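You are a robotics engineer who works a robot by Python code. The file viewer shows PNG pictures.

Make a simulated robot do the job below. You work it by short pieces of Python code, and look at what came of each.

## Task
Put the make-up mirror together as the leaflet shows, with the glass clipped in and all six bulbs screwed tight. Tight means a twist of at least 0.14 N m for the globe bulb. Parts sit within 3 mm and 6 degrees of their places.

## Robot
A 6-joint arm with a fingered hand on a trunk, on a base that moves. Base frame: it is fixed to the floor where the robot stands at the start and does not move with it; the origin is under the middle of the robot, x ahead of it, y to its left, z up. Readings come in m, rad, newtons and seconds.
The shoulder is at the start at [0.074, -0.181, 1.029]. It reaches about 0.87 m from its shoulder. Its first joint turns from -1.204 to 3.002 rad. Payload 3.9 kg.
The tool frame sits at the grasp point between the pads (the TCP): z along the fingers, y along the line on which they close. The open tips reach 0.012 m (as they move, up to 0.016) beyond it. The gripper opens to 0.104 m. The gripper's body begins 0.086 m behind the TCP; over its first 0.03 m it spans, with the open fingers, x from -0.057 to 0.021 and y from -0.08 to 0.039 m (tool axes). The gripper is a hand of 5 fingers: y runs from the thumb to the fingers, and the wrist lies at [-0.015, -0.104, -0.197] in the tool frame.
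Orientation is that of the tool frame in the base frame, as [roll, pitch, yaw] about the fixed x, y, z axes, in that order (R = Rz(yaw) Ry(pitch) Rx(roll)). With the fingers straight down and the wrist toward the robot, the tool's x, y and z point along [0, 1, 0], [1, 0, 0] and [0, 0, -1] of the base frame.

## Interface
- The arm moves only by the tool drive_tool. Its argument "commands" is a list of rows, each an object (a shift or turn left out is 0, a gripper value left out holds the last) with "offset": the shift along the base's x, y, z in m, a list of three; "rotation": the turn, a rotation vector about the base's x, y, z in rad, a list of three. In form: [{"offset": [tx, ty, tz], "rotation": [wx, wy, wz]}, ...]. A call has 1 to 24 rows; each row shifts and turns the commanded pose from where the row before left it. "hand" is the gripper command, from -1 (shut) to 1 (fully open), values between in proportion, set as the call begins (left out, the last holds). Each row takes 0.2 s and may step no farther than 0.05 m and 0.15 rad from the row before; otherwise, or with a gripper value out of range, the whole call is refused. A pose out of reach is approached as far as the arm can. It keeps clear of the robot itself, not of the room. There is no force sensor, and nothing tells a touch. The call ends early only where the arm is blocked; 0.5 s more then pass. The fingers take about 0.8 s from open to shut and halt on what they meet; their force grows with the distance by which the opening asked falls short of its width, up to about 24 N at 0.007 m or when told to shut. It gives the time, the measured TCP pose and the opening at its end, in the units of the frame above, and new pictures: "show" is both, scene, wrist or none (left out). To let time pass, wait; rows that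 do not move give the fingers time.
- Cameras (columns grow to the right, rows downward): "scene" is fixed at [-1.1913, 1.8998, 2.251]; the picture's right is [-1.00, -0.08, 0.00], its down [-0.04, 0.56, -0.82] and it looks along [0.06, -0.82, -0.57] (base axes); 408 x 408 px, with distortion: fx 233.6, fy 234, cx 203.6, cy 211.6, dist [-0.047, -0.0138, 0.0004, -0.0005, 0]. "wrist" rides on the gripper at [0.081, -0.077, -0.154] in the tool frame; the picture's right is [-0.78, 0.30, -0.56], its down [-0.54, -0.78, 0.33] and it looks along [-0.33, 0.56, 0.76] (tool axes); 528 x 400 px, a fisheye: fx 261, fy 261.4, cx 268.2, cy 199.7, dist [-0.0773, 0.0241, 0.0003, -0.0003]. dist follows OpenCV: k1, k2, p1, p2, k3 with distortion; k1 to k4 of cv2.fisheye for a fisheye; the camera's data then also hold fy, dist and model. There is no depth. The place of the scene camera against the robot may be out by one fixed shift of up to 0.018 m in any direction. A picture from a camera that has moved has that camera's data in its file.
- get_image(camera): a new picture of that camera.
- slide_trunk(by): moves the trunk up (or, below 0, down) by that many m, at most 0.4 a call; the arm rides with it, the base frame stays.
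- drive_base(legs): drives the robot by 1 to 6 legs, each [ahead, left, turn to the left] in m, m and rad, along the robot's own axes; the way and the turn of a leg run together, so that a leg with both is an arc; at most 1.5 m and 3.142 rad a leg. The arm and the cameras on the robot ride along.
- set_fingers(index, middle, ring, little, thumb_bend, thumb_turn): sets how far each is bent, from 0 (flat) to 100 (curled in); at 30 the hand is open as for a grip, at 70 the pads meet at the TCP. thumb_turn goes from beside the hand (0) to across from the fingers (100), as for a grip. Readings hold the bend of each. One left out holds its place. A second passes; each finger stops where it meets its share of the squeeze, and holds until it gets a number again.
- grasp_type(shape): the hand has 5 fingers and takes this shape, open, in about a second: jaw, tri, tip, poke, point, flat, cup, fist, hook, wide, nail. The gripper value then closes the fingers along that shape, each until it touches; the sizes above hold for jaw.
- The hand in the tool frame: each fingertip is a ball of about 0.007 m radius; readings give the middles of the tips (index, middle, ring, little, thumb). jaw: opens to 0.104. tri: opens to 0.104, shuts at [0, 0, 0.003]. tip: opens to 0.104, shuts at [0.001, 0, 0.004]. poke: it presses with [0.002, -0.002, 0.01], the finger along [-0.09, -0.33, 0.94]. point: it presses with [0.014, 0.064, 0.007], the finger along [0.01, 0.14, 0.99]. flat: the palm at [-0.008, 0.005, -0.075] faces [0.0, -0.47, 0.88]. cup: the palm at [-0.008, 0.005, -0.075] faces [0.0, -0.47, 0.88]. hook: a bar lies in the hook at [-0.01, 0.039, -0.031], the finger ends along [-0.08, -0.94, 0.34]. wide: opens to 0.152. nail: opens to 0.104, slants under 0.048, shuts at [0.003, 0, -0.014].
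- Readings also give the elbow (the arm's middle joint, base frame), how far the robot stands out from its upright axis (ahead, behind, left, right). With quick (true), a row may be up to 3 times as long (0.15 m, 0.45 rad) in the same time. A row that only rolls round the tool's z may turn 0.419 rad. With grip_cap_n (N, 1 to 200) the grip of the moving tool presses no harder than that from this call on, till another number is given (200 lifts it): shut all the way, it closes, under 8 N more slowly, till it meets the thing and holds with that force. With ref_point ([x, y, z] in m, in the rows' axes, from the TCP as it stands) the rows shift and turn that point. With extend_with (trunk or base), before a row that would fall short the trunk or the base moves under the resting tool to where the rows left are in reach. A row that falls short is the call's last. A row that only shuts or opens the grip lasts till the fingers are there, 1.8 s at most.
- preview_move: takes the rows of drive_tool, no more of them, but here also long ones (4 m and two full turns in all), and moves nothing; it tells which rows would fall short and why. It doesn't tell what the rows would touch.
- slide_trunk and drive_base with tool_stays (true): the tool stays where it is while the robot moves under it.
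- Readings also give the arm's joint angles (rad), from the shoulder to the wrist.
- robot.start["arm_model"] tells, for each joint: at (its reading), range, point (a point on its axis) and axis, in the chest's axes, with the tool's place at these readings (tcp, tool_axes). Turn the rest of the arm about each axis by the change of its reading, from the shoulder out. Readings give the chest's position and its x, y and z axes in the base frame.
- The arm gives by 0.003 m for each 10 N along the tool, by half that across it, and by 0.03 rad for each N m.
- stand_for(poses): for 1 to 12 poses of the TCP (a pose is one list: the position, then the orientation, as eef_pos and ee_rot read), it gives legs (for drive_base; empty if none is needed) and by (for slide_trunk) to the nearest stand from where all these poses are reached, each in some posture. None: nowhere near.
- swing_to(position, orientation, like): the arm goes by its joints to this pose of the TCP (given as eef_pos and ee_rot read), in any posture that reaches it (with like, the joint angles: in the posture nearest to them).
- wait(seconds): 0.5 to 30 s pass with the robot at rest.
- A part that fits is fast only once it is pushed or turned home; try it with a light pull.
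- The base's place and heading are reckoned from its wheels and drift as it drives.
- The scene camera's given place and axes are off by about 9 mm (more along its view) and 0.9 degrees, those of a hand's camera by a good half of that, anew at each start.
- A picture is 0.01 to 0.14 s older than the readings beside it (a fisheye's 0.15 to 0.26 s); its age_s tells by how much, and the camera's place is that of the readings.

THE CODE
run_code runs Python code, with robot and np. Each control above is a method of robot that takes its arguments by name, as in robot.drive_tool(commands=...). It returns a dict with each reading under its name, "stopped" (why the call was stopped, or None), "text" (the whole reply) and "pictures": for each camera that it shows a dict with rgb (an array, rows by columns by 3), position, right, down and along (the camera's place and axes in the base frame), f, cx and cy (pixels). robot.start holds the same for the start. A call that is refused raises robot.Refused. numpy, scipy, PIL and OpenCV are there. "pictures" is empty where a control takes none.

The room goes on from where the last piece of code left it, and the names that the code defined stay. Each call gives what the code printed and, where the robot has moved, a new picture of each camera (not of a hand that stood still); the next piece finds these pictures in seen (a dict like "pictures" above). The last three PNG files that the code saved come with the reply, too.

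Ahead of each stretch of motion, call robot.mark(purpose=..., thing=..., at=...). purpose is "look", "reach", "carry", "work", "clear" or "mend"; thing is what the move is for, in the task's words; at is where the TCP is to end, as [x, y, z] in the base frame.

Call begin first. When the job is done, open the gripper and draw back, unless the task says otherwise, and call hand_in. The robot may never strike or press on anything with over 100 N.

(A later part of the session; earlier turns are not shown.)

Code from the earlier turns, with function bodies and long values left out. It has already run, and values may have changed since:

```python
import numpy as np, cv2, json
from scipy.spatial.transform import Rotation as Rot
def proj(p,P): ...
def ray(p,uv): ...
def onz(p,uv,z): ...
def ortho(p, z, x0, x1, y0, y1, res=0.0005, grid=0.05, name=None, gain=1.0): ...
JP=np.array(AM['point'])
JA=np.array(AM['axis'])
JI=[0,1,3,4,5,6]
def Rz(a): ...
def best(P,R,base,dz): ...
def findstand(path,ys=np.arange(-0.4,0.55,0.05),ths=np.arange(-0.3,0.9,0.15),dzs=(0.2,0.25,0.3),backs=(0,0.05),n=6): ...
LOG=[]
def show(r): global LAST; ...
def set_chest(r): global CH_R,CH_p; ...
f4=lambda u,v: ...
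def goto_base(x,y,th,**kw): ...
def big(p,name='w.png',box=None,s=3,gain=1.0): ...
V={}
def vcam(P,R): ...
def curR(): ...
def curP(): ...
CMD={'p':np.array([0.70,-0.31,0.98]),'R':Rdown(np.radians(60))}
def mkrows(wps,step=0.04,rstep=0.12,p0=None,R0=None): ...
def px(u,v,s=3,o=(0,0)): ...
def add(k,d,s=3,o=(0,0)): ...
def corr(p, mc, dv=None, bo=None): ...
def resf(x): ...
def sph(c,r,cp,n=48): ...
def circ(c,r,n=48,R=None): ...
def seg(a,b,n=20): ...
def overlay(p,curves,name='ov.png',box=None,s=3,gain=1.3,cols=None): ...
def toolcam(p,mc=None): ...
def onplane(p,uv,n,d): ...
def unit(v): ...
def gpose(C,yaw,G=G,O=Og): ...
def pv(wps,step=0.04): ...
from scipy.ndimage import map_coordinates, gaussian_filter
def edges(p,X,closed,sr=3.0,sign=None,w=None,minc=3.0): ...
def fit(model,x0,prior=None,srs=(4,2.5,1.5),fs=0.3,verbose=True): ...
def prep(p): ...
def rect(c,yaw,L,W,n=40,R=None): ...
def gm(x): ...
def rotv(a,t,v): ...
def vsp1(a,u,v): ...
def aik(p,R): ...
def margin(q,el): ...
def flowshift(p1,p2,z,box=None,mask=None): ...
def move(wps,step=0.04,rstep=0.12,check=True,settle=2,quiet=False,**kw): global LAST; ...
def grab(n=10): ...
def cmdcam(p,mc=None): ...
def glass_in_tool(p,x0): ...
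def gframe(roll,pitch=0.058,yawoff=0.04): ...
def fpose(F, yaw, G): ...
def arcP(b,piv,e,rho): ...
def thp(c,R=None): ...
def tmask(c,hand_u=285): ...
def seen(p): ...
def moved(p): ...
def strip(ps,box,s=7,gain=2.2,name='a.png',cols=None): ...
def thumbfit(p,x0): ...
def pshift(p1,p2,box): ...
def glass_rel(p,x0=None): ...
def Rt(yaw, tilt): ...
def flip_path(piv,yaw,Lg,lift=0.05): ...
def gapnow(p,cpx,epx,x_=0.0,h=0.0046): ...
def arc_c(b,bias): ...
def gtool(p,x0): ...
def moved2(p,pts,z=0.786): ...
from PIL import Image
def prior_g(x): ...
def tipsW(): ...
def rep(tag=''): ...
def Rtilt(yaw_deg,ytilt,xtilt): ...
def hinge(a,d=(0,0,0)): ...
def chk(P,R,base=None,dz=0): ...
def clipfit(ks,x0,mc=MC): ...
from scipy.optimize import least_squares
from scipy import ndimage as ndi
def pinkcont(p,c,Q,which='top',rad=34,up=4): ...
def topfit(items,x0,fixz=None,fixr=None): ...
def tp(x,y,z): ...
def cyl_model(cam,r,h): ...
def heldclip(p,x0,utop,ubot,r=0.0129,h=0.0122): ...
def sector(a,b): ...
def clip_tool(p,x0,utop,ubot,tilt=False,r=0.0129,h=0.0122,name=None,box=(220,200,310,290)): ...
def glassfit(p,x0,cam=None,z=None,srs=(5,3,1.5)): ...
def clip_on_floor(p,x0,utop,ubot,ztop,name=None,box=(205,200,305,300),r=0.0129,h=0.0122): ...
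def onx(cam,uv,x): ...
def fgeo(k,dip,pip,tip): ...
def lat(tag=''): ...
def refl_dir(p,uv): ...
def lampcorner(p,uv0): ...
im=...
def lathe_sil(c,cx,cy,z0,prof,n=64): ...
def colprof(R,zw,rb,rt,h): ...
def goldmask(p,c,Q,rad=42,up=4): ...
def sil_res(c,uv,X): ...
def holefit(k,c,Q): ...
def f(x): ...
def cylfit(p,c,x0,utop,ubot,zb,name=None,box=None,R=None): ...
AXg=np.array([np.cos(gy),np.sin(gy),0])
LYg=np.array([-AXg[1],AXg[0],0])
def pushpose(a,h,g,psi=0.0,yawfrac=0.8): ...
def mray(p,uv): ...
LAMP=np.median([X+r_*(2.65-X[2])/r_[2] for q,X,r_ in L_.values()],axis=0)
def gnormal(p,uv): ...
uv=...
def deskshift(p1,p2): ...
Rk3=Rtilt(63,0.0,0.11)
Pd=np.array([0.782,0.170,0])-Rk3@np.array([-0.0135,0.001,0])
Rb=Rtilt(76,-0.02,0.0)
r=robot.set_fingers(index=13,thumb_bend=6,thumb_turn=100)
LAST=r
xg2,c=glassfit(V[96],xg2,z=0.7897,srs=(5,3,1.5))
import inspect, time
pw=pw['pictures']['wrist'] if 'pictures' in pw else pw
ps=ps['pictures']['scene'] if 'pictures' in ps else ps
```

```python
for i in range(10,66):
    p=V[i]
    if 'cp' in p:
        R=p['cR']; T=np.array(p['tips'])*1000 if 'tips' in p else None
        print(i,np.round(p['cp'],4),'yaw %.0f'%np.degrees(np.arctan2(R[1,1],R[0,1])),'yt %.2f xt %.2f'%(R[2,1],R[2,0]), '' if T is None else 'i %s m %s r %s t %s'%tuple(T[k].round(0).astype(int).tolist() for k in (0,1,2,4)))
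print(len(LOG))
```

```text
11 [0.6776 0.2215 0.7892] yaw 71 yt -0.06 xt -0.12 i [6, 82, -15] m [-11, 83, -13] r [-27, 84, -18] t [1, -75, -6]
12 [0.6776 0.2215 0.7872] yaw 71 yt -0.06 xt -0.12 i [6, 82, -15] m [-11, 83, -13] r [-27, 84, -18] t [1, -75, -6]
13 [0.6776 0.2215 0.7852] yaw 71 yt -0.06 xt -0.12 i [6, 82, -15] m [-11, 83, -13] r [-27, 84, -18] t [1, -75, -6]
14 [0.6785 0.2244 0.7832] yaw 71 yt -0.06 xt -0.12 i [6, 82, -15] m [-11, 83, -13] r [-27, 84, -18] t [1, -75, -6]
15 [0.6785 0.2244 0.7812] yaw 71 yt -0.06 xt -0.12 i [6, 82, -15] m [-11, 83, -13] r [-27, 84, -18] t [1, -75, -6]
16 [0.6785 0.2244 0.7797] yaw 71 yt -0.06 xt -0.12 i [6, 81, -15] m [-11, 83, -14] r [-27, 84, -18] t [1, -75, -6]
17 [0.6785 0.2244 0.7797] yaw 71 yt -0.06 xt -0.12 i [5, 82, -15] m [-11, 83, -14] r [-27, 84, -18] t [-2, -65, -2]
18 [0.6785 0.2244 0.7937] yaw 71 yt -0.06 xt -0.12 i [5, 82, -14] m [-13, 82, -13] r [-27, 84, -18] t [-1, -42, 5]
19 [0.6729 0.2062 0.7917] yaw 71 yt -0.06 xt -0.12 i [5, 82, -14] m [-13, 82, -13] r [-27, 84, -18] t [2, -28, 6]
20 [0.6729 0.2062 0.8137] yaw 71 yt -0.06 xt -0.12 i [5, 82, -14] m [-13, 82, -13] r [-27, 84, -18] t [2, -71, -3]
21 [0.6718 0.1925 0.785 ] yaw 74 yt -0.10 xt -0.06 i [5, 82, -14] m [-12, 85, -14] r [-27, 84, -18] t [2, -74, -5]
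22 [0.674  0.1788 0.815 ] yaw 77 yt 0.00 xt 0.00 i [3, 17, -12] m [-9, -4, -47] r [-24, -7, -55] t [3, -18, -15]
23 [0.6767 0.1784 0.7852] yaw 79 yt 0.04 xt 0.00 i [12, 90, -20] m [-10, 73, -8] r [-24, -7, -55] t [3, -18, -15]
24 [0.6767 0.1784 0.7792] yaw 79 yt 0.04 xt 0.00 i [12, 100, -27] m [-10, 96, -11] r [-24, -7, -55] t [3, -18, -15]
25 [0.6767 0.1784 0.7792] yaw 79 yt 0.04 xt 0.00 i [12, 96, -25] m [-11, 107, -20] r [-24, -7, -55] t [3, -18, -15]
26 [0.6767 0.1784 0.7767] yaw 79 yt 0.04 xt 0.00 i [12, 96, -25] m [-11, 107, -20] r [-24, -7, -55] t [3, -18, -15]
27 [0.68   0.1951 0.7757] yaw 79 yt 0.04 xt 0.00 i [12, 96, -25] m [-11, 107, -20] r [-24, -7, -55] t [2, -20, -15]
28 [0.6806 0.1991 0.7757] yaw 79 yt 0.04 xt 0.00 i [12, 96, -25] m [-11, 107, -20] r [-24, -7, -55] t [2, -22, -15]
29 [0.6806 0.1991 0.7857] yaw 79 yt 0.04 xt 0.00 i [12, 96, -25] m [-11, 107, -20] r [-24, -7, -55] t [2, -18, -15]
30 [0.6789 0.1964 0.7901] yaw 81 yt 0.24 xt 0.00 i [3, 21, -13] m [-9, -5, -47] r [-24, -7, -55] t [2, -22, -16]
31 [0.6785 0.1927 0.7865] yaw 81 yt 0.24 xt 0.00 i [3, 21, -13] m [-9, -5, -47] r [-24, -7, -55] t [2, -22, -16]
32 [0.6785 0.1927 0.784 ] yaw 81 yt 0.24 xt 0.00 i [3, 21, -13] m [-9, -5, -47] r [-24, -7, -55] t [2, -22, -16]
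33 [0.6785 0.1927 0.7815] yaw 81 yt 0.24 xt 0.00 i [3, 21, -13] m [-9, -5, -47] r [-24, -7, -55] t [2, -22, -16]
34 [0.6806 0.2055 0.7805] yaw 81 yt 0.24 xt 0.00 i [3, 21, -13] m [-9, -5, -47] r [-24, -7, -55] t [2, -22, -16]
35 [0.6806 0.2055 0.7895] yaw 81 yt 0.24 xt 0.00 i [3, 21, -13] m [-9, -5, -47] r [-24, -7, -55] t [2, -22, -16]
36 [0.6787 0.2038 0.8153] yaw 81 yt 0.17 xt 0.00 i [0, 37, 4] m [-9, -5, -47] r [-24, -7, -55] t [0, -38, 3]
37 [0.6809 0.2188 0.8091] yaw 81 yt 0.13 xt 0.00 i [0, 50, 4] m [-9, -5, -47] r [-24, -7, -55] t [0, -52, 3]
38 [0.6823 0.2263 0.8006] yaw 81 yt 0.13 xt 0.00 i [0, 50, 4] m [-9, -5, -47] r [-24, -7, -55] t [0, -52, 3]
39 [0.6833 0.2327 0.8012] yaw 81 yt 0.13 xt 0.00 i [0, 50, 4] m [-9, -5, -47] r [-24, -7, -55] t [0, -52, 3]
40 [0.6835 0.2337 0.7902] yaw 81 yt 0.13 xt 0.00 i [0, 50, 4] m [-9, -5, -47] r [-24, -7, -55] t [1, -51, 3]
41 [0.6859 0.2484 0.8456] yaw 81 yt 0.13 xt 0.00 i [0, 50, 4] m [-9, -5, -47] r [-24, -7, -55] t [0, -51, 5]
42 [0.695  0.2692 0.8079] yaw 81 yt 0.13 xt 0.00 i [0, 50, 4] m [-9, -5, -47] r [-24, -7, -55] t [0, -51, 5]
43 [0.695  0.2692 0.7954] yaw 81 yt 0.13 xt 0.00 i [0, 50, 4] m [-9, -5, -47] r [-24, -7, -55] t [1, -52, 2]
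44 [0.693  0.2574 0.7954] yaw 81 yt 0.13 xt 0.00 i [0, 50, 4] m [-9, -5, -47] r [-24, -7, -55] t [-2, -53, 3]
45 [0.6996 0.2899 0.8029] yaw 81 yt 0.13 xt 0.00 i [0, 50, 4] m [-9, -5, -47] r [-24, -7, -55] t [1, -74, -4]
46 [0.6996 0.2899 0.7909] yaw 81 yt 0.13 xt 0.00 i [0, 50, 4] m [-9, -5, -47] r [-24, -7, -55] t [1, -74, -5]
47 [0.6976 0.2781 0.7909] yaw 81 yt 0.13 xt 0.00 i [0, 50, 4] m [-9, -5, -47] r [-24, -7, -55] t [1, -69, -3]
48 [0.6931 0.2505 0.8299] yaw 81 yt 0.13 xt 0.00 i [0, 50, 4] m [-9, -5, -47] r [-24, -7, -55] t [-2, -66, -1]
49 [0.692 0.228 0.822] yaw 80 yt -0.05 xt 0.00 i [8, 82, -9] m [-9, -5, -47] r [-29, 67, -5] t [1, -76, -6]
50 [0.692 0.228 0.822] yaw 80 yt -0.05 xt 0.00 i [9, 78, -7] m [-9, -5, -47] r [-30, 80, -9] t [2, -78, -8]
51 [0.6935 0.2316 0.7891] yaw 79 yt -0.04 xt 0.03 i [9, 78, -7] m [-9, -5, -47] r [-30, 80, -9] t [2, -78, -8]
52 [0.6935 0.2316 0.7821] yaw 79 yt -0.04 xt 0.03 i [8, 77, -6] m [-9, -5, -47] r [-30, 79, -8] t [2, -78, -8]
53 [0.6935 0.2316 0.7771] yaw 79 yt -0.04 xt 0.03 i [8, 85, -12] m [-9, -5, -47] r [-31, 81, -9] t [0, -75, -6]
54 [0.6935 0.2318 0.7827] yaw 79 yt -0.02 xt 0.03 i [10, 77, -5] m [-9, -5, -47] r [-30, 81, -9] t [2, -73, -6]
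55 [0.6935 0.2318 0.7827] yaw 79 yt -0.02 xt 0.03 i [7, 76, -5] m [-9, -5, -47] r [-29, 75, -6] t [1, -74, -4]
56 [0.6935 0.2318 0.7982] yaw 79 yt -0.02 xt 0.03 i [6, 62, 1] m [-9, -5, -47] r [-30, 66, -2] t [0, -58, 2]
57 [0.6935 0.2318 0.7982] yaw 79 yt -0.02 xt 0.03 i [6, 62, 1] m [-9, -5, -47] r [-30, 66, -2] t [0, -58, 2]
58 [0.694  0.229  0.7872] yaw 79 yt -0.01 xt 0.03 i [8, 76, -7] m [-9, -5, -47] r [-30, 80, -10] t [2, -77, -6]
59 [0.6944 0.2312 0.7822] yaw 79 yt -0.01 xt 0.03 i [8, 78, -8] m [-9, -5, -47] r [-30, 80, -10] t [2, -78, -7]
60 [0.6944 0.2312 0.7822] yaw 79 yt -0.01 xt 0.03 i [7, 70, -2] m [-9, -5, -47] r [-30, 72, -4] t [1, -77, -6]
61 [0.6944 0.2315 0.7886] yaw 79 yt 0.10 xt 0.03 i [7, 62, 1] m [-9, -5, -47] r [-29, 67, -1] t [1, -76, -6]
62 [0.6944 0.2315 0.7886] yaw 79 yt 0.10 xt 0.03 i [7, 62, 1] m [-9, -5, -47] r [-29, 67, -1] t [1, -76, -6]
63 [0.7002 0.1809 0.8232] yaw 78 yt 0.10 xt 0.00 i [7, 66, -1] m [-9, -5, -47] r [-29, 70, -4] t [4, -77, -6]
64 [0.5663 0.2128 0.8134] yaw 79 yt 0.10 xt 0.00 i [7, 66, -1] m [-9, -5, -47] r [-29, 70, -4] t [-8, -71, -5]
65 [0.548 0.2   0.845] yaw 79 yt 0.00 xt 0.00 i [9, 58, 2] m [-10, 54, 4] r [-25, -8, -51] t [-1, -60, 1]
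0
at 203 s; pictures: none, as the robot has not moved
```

```python
LAMP0=np.array(LAMP)
def lin(p):
    if '_l' not in p: p['_l']=np.log(gaussian_filter(np.asarray(p['rgb'],float).mean(2),0.8)+12)
    return p['_l']
VV,UU=np.mgrid[0:400,0:528]
def polymask(pts):
    m=np.zeros((400,528),np.uint8); cv2.fillPoly(m,[np.array(pts,np.int32)],1); return m>0
HANDM=polymask([(275,135),(345,132),(380,135),(480,222),(528,222),(528,400),(398,400),(398,352),(352,335),(345,305),(275,350),(240,368),(205,365),(205,325),(255,290),(283,240),(288,195),(275,170)])
def scene_pts(p,cam):
    g=lin(p); gy,gx=np.gradient(g); mag=np.hypot(gx,gy)
    sat=ndi.binary_dilation(np.asarray(p['rgb']).min(2)>245,iterations=3)
    ok=(mag>0.025)&(np.hypot(UU-268,VV-200)<258)&~HANDM&~sat&(VV>6)&(VV<394)&(UU>8)&(UU<520)
    uv=np.c_[UU[ok],VV[ok]].astype(float); d=ray(cam,uv); o=cam['position']
    t=np.where(d[:,2]<-1e-3,(0.783-o[2])/np.minimum(d[:,2],-1e-3),1e3); X=o+d*t[:,None]
    ondesk=(X[:,0]>0.437+0.12*X[:,1])&(X[:,1]<DESKL-0.12*(X[:,0]-0.5)+0.012)&(X[:,0]<1.05)
    tf=np.where(d[:,2]<-1e-3,(0-o[2])/np.minimum(d[:,2],-1e-3),1e3); tw=np.where(d[:,0]>1e-3,(1.1-o[0])/np.maximum(d[:,0],1e-3),1e3)
    Xf=o+d*np.minimum(np.minimum(tf,tw),2.0)[:,None]
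    robotb=(~ondesk)&(np.linalg.norm(Xf[:,:2]-np.array(LAST['robot x, y, heading'][:2]),axis=1)<0.55)
    return uv,np.where(ondesk[:,None],X,Xf),ondesk,robotb,d
def align(pr,camr,uv,X,p,cam,x0=None,sig=(0.004,0.03),dof=6,T=None):
    # returns small correction (t,rotvec; base axes) of cam so that X (seen at uv in pr) matches p
    x=np.zeros(8) if x0 is None else np.r_[x0,0,0]
    for s in (2.0,0.0):
        g0=gaussian_filter(lin(pr),s) if s else lin(pr); g1=gaussian_filter(lin(p),s) if s else lin(p)
        I=map_coordinates(g0,[uv[:,1],uv[:,0]],order=1); m=I.mean()
        def f(x):
            if T is None: u=proj(corr(cam,np.zeros(6),dv=x[:6]),X)
            else: u=proj(cam,T(x[:6],X))
            J=map_coordinates(g1,[u[:,1],u[:,0]],order=1,mode='nearest')
            hm=HANDM[np.clip(u[:,1].round().astype(int),0,399),np.clip(u[:,0].round().astype(int),0,527)]
            return np.r_[np.where(hm,0.5,(J-I-x[6]-x[7]*(I-m))/0.03),x[:3]/sig[0]*3,x[3:6]/sig[1]*3]
        r=least_squares(f,x,loss='cauchy',x_scale=[1e-3]*6+[.01,.01],diff_step=None,max_nfev=25); x=r.x
    align.res=np.median(np.abs(r.fun[:-6])); return x[:6]
p=grab(); V.append(p); c=cmdcam(p)
print(onz(c,[(437/2.5,96/2.5)],0.783), onz(c,[(830/2.5,350/2.5),(100/2.5,500/2.5)],0.783))
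DESKL=float(onz(c,[(437/2.5,96/2.5)],0.783)[0,1])
uv,X,od,rb,d=scene_pts(p,c)
im=np.clip(np.asarray(p['rgb'],float)*1.2,0,255).astype(np.uint8).copy()
for u,a,b in zip(uv.astype(int),od,rb): im[u[1],u[0]]=(255,0,0) if a else ((0,0,255) if b else (0,255,0))
im[HANDM]=im[HANDM]//2
Image.fromarray(cv2.resize(im,None,fx=2,fy=2,interpolation=cv2.INTER_NEAREST)).save('a.png')
print(len(uv))
```

```text
Traceback (most recent call last):
  File "code136", line 35, in <module>
    p=grab(); V.append(p); c=cmdcam(p)
              ^^^^^^^^
AttributeError: 'dict' object has no attribute 'append'
at 203 s; pictures: none, as the robot has not moved
```

```python
def G_(n=10):
    p=grab(n); k=max(V.keys())+1; V[k]=p; p['k']=k; p['bend']=list(LAST['bend']); return p
p=G_(); c=cmdcam(p)
print(p['k'],onz(c,[(437/2.5,96/2.5)],0.783), onz(c,[(830/2.5,350/2.5),(100/2.5,500/2.5)],0.783))
DESKL=float(onz(c,[(437/2.5,96/2.5)],0.783)[0,1])
uv,X,od,rb,d=scene_pts(p,c)
im=np.clip(np.asarray(p['rgb'],float)*1.2,0,255).astype(np.uint8).copy()
for u,a,b in zip(uv.astype(int),od,rb): im[u[1],u[0]]=(255,0,0) if a else ((0,0,255) if b else (0,255,0))
im[HANDM]=im[HANDM]//2
Image.fromarray(cv2.resize(im,None,fx=2,fy=2,interpolation=cv2.INTER_NEAREST)).save('a.png')
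print(len(uv))
```

```text
97 [[0.5169 0.4482 0.783 ]] [[0.7542 0.416  0.783 ]
 [0.4855 0.2249 0.783 ]]
30244
at 203 s; pictures: a.png
```

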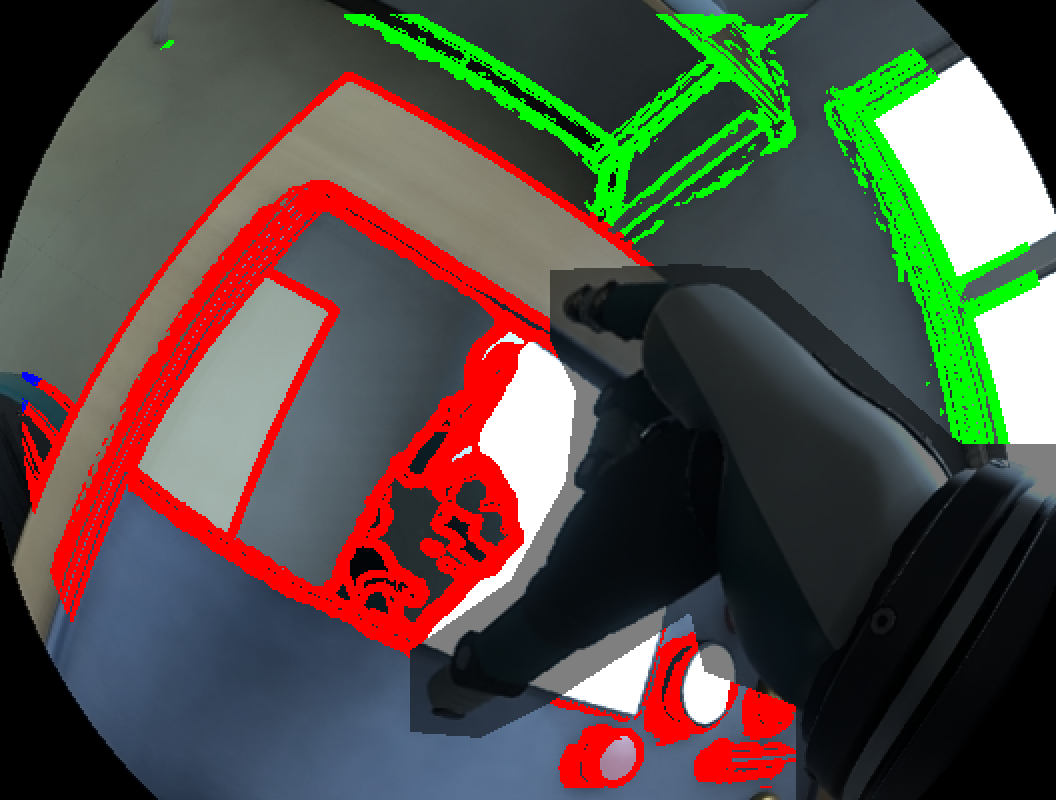

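```python
RF=V[97]; RFc=cmdcam(RF)
uv,X,od,rb,d=scene_pts(RF,RFc)
# desk outline from picture
dc=onz(RFc,[(437/2.5,96/2.5),(830/2.5,350/2.5),(100/2.5,500/2.5)],0.783)
def dline(X,a,b):
    t=unit((b-a)[:2]); return (X[:,0]-a[0])*t[1]-(X[:,1]-a[1])*t[0]
Xd=onz(RFc,uv,0.783)
d1=dline(Xd,dc[0],dc[1]); d2=-dline(Xd,dc[0],dc[2])
edge_d=od&(((np.abs(d1)<0.012)&(d2>-0.012))|((np.abs(d2)<0.005)&(d1>-0.012)))&(uv[:,0]>45)
far=~od&~rb&(uv[:,0]>60)
S_uv=np.r_[uv[edge_d],uv[far][::4]]; S_X=np.r_[X[edge_d],X[far][::4]]
gcur=np.array([0.6427,0.250,0.7893]); gyaw=-0.2388
Xg=onz(RFc,uv,0.7893); loc=(Xg-gcur)@Rz(gyaw)
lampm=(np.abs(loc[:,0])<0.104)&(np.abs(loc[:,1])<0.045)&polymask([(125,130),(180,150),(125,270),(100,255),(155,160),(120,145)])[uv[:,1].astype(int),uv[:,0].astype(int)]
L_uv=uv[lampm]; dd=ray(RFc,L_uv); Xs=onz(RFc,L_uv,0.7893); dr=dd*np.array([1,1,-1]); L_X=Xs+dr*((2.65-0.7893)/dr[:,2])[:,None]
parts=od&(uv[:,1]>320)&(uv[:,0]>275)&(np.abs(loc[:,1])>0.075)|od&(loc[:,0]>0.122)&(uv[:,1]>300)
nearrim=od&(uv[:,1]>250)&(uv[:,0]<62)&(d2>0.012)
T_uv=uv[parts|nearrim]; T_X=onz(RFc,T_uv,0.792)
print(edge_d.sum(),far.sum(),lampm.sum(),len(T_uv))
def truecam(p,x0=None):
    c=cmdcam(p); x=align(RF,RFc,S_uv,S_X,p,c,x0); return corr(c,np.zeros(6),dv=x),x
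def gtilt(p,cam,n0=(0,0)):
    def Tm(x,X):
        n=unit(np.array([0,0,1.])+AXg*x[3]+LYg*x[4]); return X-2*np.outer((X-gcur)@n,n)
    x=align(RF,RFc,L_uv,L_X,p,cam,np.r_[0,0,0,n0,0],sig=(1e-3,1),T=Tm); return x[3:5]
def state(p,n0=(0,0),gl=True):
    global gcur,gyaw
    cam,x=truecam(p); r1=align.res; cc=cmdcam(p)
    dR=Rot.from_rotvec(x[3:]).as_matrix()
    Wt=(p['cp']+p['tips']@p['cR'].T-cc['position'])@dR.T+cam['position']; Wc=p['cp']+p['tips']@p['cR'].T
    n=gtilt(p,cam,n0); r2=align.res
    s='k%d res %.2f/%.2f dev idx %s th %s rot %s | left-edge lift %.2f mm far lift %.2f'%(p['k'],r1,r2,((Wt-Wc)[0]*1000).round(1),((Wt-Wc)[4]*1000).round(1),(x[3:]*1000).round(1),-n[1]*138,-n[0]*228)
    print(s)
    if gl:
        xg,_=glassfit(p,[gcur[0],gcur[1],0,gyaw],cam=prep(cam),z=0.7893,srs=(6,3,1.5)); gcur=np.array([xg[0],xg[1],0.7893]); gyaw=xg[3]
    lo=(Wt-gcur)@Rz(gyaw)*1000
    print('   glass',gcur[:2].round(4),round(np.degrees(gyaw),2),'idx(s,lat,z)',lo[0].round(1),'th',lo[4].round(1),'tool i',(p['tips'][0]*1000).round(1),'t',(p['tips'][4]*1000).round(1),'tipshift',pshift(RF,p,(280,140,310,165)),pshift(RF,p,(212,320,250,360)))
    p['cam']=cam; return n
t0=time.time(); p=G_(); state(p); print(time.time()-t0)
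im=np.clip(np.asarray(p['rgb'],float)*1.2,0,255).astype(np.uint8).copy()
for U_,col in ((S_uv,(0,255,0)),(L_uv,(255,0,0)),(T_uv,(255,255,0))):
    for u in U_.astype(int): im[u[1],u[0]]=col
Image.fromarray(cv2.resize(im,None,fx=2,fy=2,interpolation=cv2.INTER_NEAREST)).save('a.png')
```

```text
1522 10297 596 3804
k98 res 0.04/0.02 dev idx [-0. -0. -0.] th [-0. -0.  0.] rot [-0. -0. -0.] | left-edge lift -0.00 mm far lift 0.00
fit n 123 med px 0.206 inl 0.76
   glass [0.6426 0.25  ] -13.65 idx(s,lat,z) [ 0.5 74.7 32.5] th [  6.8 -82.2  28.9] tool i [  9.5  82.4 -11.5] t [  2.3 -74.4  -4.7] tipshift [0.01 0.01] [0. 0.]
9.141444444656372
at 203 s; pictures: a.png
```

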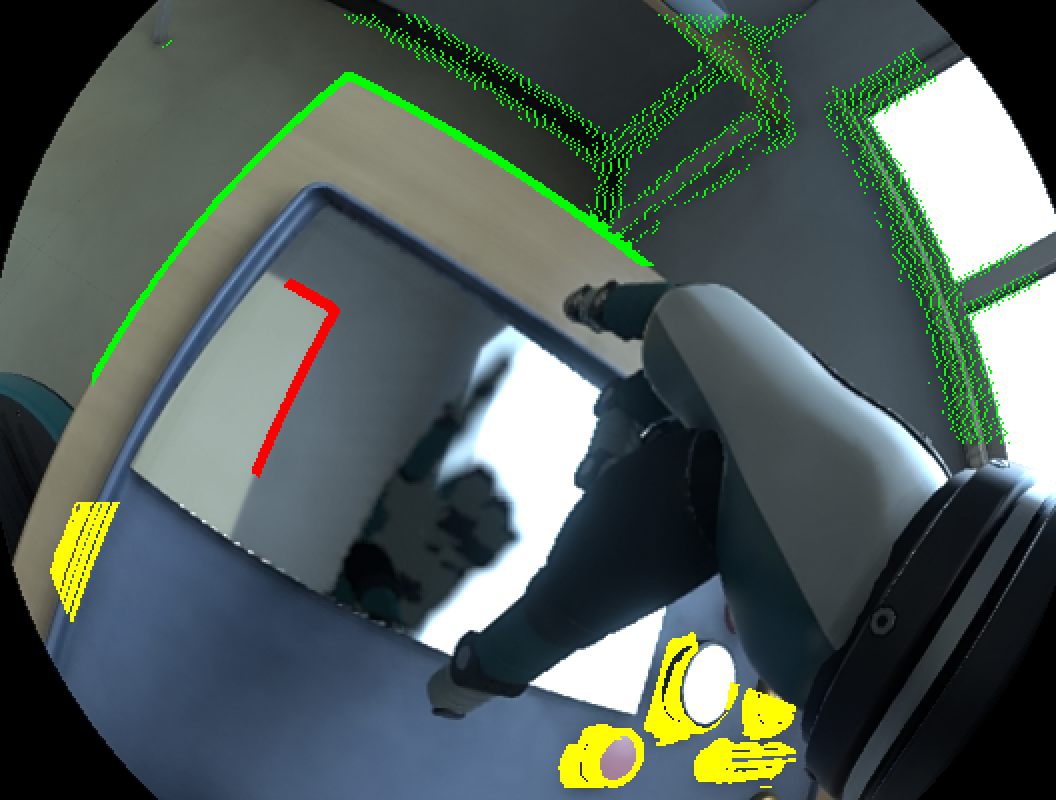

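```python
Ti=np.array([0.009,0.0823,-0.0115]); Tt=np.array([0.002,-0.0745,-0.0048])
G0=gcur.copy(); LYg=Rz(gyaw)[:,1]; AXg=Rz(gyaw)[:,0]; YAW=np.degrees(gyaw)+90
def ipose(lat_,z,yt,s=0,tip=None,xt=0,yaw=None):
    R=Rtilt(YAW if yaw is None else yaw,yt,xt); X=G0+LYg*lat_+AXg*s; X[2]=z
    return (X-R@(Ti if tip is None else tip),R)
Pd=ipose(0.065,0.7895,-0.075)
robot.mark(purpose='reach',thing='glass',at=[float(v) for v in Pd[0]])
move([ipose(0.065,0.800,-0.075),Pd+(0.006,)],settle=2)
p=G_(); state(p); rep()
big(p,'w.png',s=2.5,gain=1.3)
```

```text
t 204.2 pos [0.6484 0.2325 0.7845] err [1.3 2.1 0.3] rot [8.  1.2 3.6] gap 0.1477 q [ 0.06  0.34  1.6   0.57 -1.13 -0.44]
k99 res 0.93/0.10 dev idx [-0.3 -1.3  2.3] th [ 0.5 -1.5  0.3] rot [12.2 -1.5  4.7] | left-edge lift -0.00 mm far lift 0.09
fit n 103 med px 0.276 inl 0.7
   glass [0.6428 0.2497] -13.54 idx(s,lat,z) [-0.6 69.4  4.8] th [  7.1 -92.9   5.5] tool i [  9.5  87.6 -14.2] t [  2.3 -74.4  -4.7] tipshift [  2.64 -12.35] [-0.07 -0.01]
 t 204.2 tcp [0.6484 0.2325 0.7845] cmd [0.6471 0.2304 0.7842] ytilt -0.0675/-0.0750 bend [7.0, 93.0, 95.0, 95.0, 10.0, 95.0]
   tool idx [ 0.0095  0.0876 -0.0142] mid [-0.0094 -0.0036 -0.0463] ring [-0.0249 -0.0067 -0.0552] th [ 0.0023 -0.0744 -0.0047]
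   world idx [0.6597 0.3206 0.7928] mid [0.6576 0.2298 0.8309] ring [0.6721 0.2238 0.84  ] th [0.629  0.1611 0.7942] d 0.1624
at 204 s; pictures: scene, wrist, w.png
```

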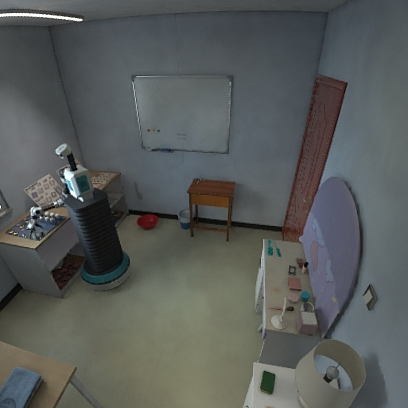

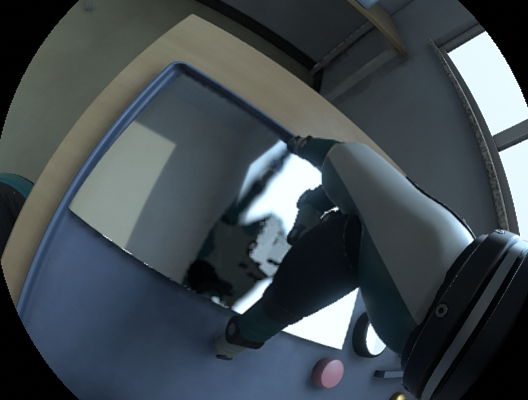

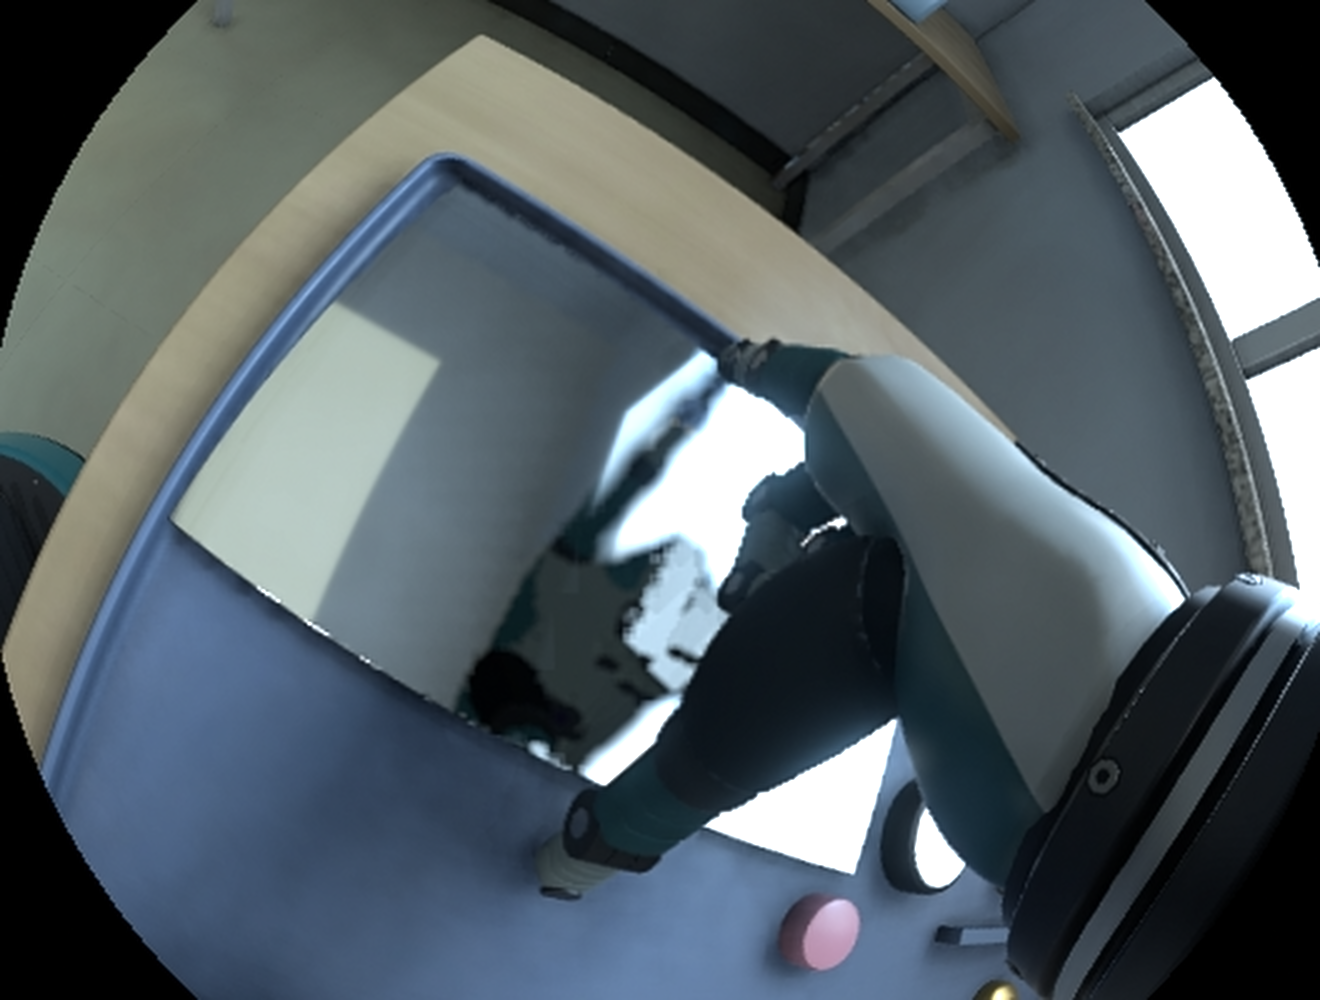

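```python
robot.mark(purpose='work',thing='glass',at=[float(v) for v in CMD['p']])
LAST=robot.set_fingers(index=40); print(LAST['text'][:300])
p=G_(); state(p); rep()
big(p,'w.png',s=2.5,gain=1.3)
```

```text
time: 205.1
eef_pos: [0.6478, 0.2358, 0.7869]
ee_rot: [-3.089, -0.002, 2.906]
finger_gap: 0.1409
shape: fingers
bend: [13.0, 93.0, 95.0, 95.0, 10.0, 95.0]
fingertips: [[0.0087, 0.0802, -0.0089], [-0.0094, -0.0036, -0.0463], [-0.0249, -0.0067, -0.0552], [-0.036, -0.0091, -0.0595], [0.0023, -0.0744, -
k100 res 0.81/0.09 dev idx [0.4 3.  6.6] th [1.  2.8 2.9] rot [23.6 -4.6  3.6] | left-edge lift -0.03 mm far lift 0.10
fit n 105 med px 0.161 inl 0.7
   glass [0.6425 0.248 ] -13.64 idx(s,lat,z) [-0.3 67.7  4.3] th [  6.6 -86.9   8. ] tool i [ 8.7 80.2 -8.9] t [  2.3 -74.4  -4.7] tipshift [-0.37  0.75] [-0.25  0.18]
 t 205.1 tcp [0.6478 0.2358 0.7869] cmd [0.6471 0.2304 0.7842] ytilt -0.0526/-0.0750 bend [13.0, 93.0, 95.0, 95.0, 10.0, 95.0]
   tool idx [ 0.0087  0.0802 -0.0089] mid [-0.0094 -0.0036 -0.0463] ring [-0.0249 -0.0067 -0.0552] th [ 0.0023 -0.0744 -0.0047]
   world idx [0.6582 0.3162 0.7916] mid [0.6568 0.2325 0.8333] ring [0.6712 0.2263 0.8423] th [0.6283 0.1643 0.7955] d 0.1548
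at 205 s; pictures: scene, wrist, w.png
```

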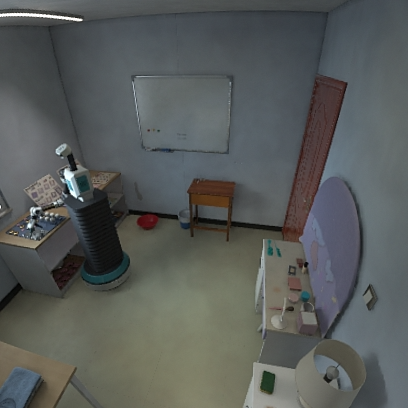

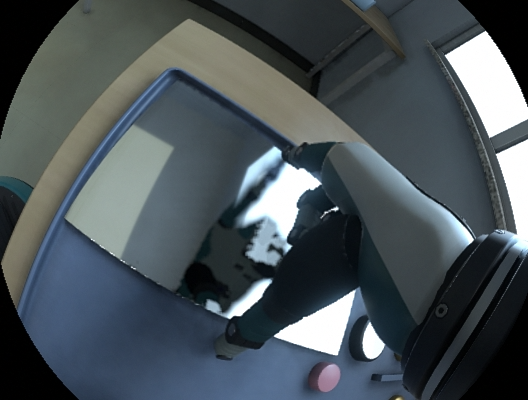

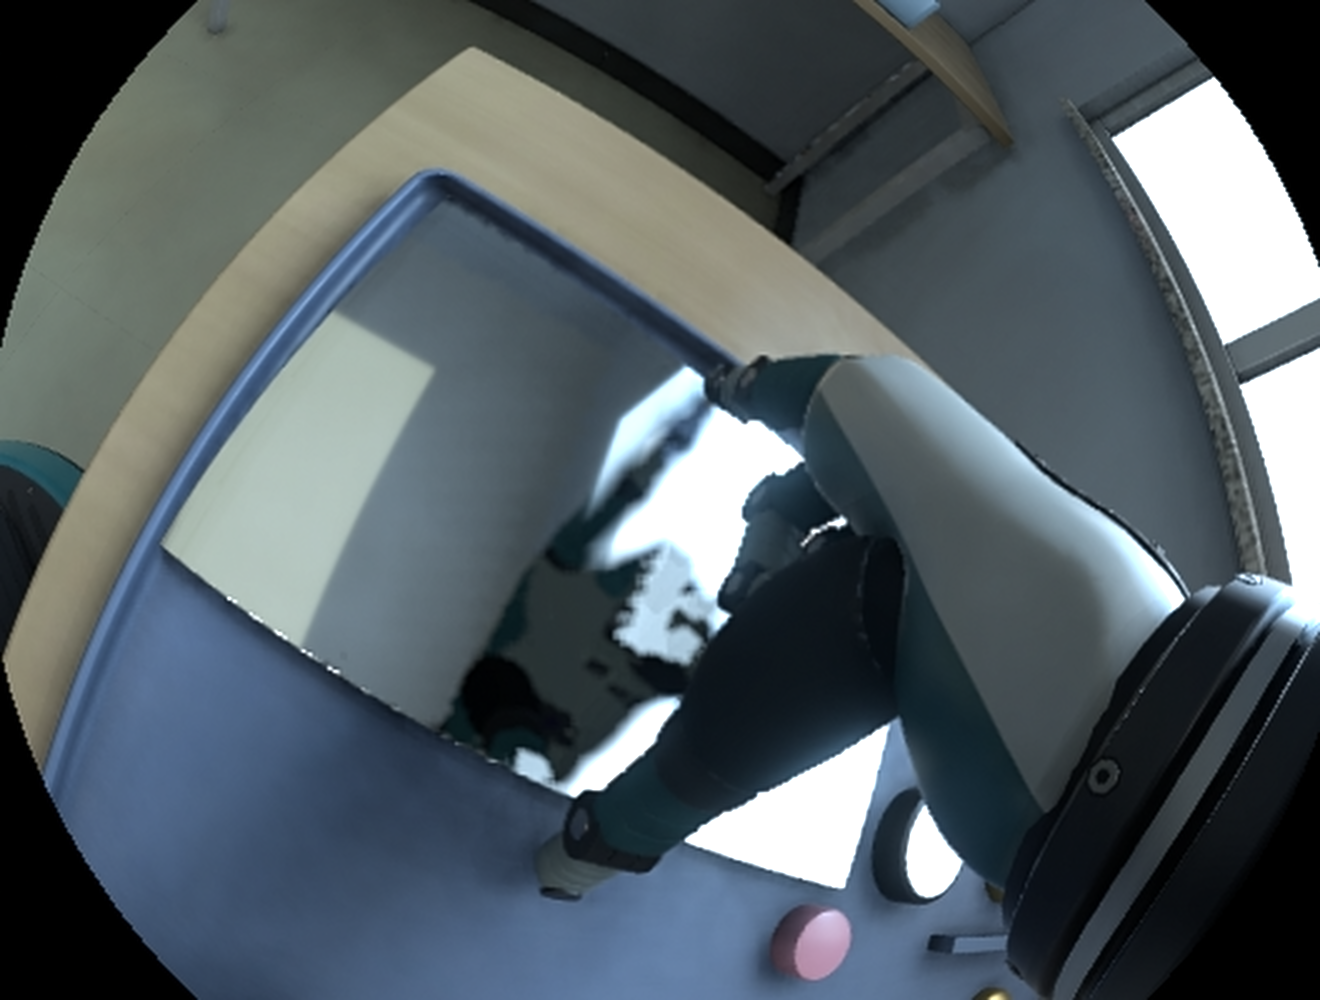

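```python
for k in (97,99,100):
    p=V[k]; print(k,p['q'],'err',((p['tcp']-p['cp'])*1000).round(1),(Rot.from_matrix(p['R']@p['cR'].T).as_rotvec()*1000).round(1))
print(LAST['chest position'],LAST['chest axes'])
print(JP,JA,JI)
def traymove(p):
    def Tm(x,X):
        c0=np.array([0.68,0.2,0]); return (X-c0)@Rz(x[5]).T+c0+np.array([x[0],x[1],0])
    x=align(RF,RFc,T_uv,T_X,p,p['cam'],sig=(0.02,0.05),T=Tm); print('tray',(x[[0,1,5]]*1000).round(1),'res',round(align.res,2))
traymove(V[99]); traymove(V[100])
```

```text
97 [ 0.054  0.36   0.     1.681  0.586 -1.141 -0.394] err [0.4 2.6 0.4] [-1.5  0.4 -0.2]
99 [ 0.059  0.339  0.     1.602  0.574 -1.126 -0.442] err [1.3 2.1 0.3] [8.  1.2 3.6]
100 [ 0.061  0.34   0.     1.607  0.581 -1.117 -0.442] err [0.7 5.4 2.7] [22.3 -3.3  2.6]
[0.1182, 0.0413, 1.3162] [[0.6007, 0.7995, -0.0047], [-0.7995, 0.6007, 0.0023], [0.0046, 0.0024, 1.0]]
[[ 0.0385 -0.1077  0.0012]
 [ 0.0384 -0.1774  0.0015]
 [ 0.02   -0.2747  0.009 ]
 [-0.0119 -0.5016  0.0544]
 [ 0.0297 -0.4612  0.1377]
 [ 0.1365 -0.3756  0.3037]
 [ 0.1794 -0.3759  0.2693]] [[-0.0009 -1.      0.0036]
 [-0.3661 -0.003  -0.9306]
 [ 0.      0.      0.    ]
 [-0.912   0.1999  0.3582]
 [ 0.3978  0.6439  0.6536]
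 [ 0.4016 -0.7627  0.5069]
 [ 0.7805 -0.0045 -0.6251]] [0, 1, 3, 4, 5, 6]
tray [ 0.  -0.7  2.9] res 0.5
tray [ 0.1 -0.6 -0.2] res 0.5
at 205 s; pictures: none, as the robot has not moved
```

```python
P_=CMD['p']+0.011*np.array([-0.10,-0.995,0])
robot.mark(purpose='work',thing='glass',at=[float(v) for v in P_])
move([(P_,CMD['R'],0.004)],settle=2)
gcur[:2]+=0.010*np.array([-0.10,-0.995])
p=G_(); state(p); traymove(p); rep()
big(p,'w.png',s=2.5,gain=1.3)
```

```text
t 206.2 pos [0.6465 0.2254 0.7869] err [0.5 5.9 2.7] rot [22.1 -4.3  2.6] gap 0.1409 q [ 0.02  0.36  1.64  0.6  -1.11 -0.43]
k101 res 0.89/0.10 dev idx [-0.5  3.5  6. ] th [0.  3.3 2.2] rot [24.3 -6.3  3.5] | left-edge lift 0.02 mm far lift 0.19
fit n 116 med px 0.344 inl 0.66
   glass [0.6407 0.2377] -13.77 idx(s,lat,z) [-0.6 67.5  3.8] th [  6.6 -87.1   7.3] tool i [ 8.7 80.2 -8.9] t [  2.3 -74.4  -4.7] tipshift [-0.03  0.18] [-0.06  0.22]
tray [-0.5 -0.7  9. ] res 0.5
 t 206.2 tcp [0.6465 0.2254 0.7869] cmd [0.646  0.2195 0.7842] ytilt -0.0526/-0.0750 bend [13.0, 93.0, 95.0, 95.0, 10.0, 95.0]
   tool idx [ 0.0087  0.0802 -0.0089] mid [-0.0094 -0.0036 -0.0463] ring [-0.0249 -0.0067 -0.0552] th [ 0.0023 -0.0744 -0.0047]
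   world idx [0.6568 0.3058 0.7916] mid [0.6554 0.2221 0.8333] ring [0.6699 0.2159 0.8424] th [0.627  0.1539 0.7955] d 0.1548
at 206 s; pictures: scene, wrist, w.png
```

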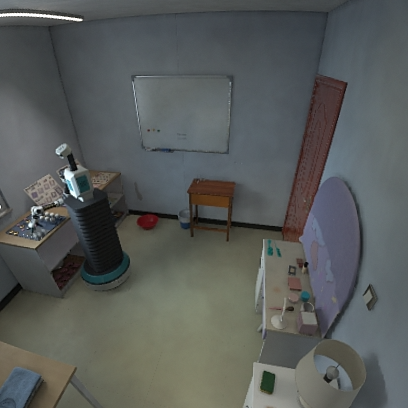

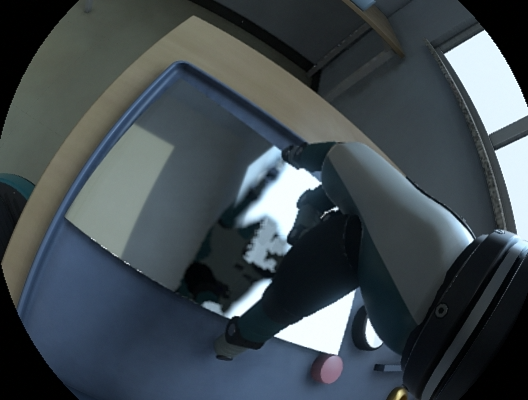

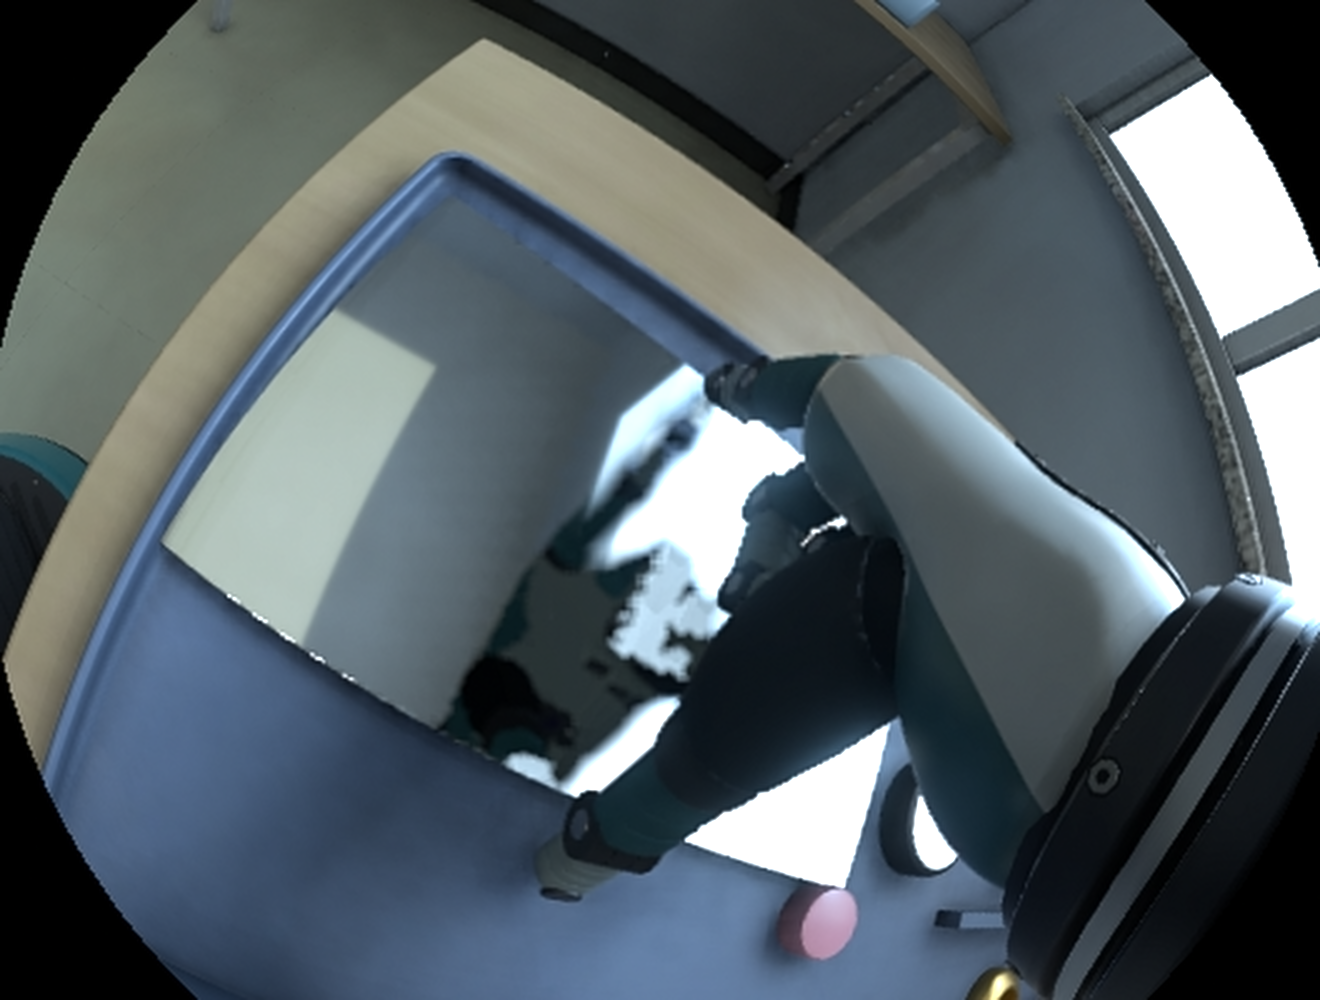

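```python
G0=gcur.copy(); LYg=Rz(gyaw)[:,1]; AXg=Rz(gyaw)[:,0]; YAW=np.degrees(gyaw)+90
Pd=ipose(0.0800,0.7890,-0.030,s=-0.003)
robot.mark(purpose='reach',thing='glass',at=[float(v) for v in Pd[0]])
LAST=robot.set_fingers(index=13)
move([ipose(0.066,0.799,-0.06),ipose(0.0795,0.799,-0.04,s=-0.003),Pd+(0.005,)],settle=2)
p=G_(); state(p); traymove(p); rep()
big(p,'w.png',s=2.5,gain=1.3)
```

```text
t 209.4 pos [0.6441 0.2353 0.7812] err [-1.8  1.5  1.2] rot [ 6.5 -4.7  2.8] gap 0.1546 q [ 0.04  0.34  1.61  0.59 -1.06 -0.46]
k102 res 1.04/0.11 dev idx [-2.  -1.8  2.7] th [-1.  -1.9  1.7] rot [ 5.7 -4.9  5.9] | left-edge lift 0.02 mm far lift 0.12
fit n 72 med px 0.139 inl 0.85
   glass [0.6432 0.2357] -13.76 idx(s,lat,z) [-10.6  87.1   7.5] th [  3.5 -82.3   2.9] tool i [ 12.1  90.1 -16.8] t [ -1.1 -79.2  -8.2] tipshift [ 0.24 -0.2 ] [0.07 0.12]
tray [-0.3 -1.7  5.6] res 0.5
 t 209.4 tcp [0.6441 0.2353 0.7812] cmd [0.6459 0.2338 0.78  ] ytilt -0.0226/-0.0300 bend [5.0, 93.0, 95.0, 95.0, 0.0, 97.0]
   tool idx [ 0.0121  0.0901 -0.0168] mid [-0.0094 -0.0036 -0.0463] ring [-0.0249 -0.0067 -0.0552] th [-0.0011 -0.0792 -0.0082]
   world idx [0.6536 0.3261 0.7959] mid [0.6525 0.2306 0.8276] ring [0.6669 0.2242 0.8366] th [0.6265 0.1583 0.7912] d 0.17
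at 209 s; pictures: scene, wrist, w.png
```

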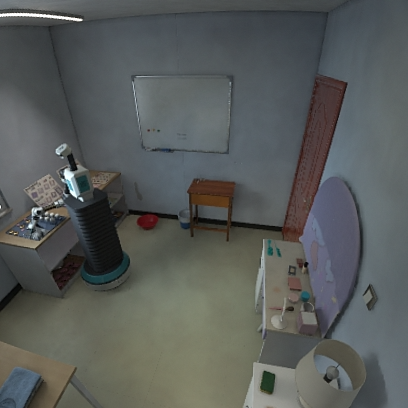

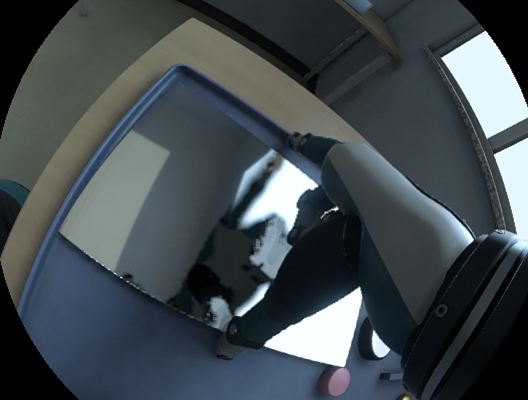

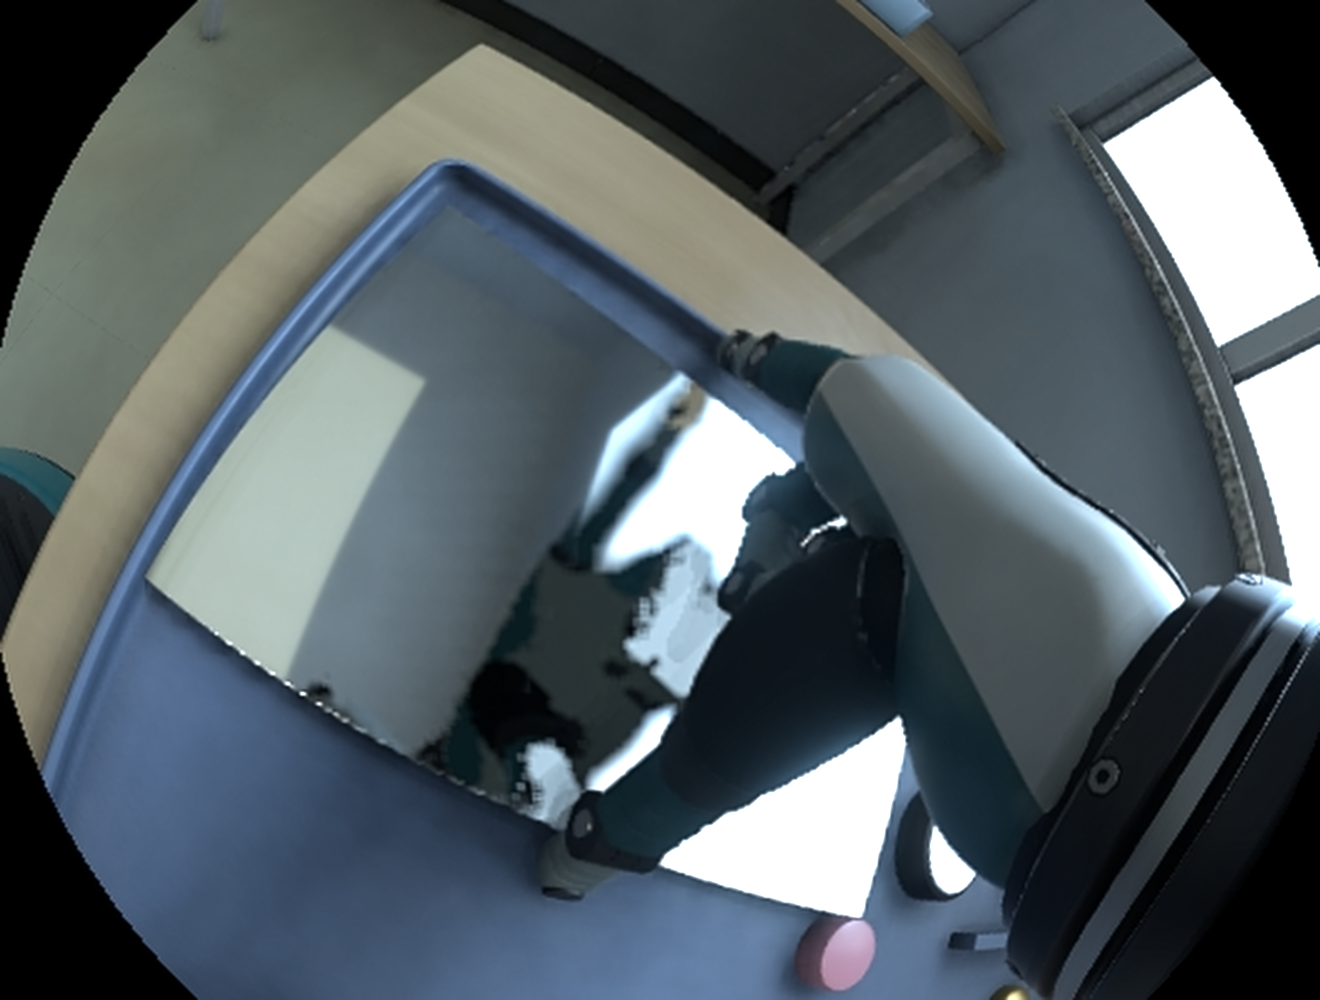

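```python
strip([V[97],V[101],V[102]],(255,115,335,185),s=6,gain=2.0,name='a.png')
strip([V[97],V[101],V[102]],(195,300,275,370),s=6,gain=2.0,name='b.png')
ortho(V[102]['cam'],0.7855,0.50,0.72,0.26,0.40,res=0.0002,grid=0.02,name='o.png',gain=1.8)
```

```text
at 209 s; pictures: a.png, b.png, o.png
```

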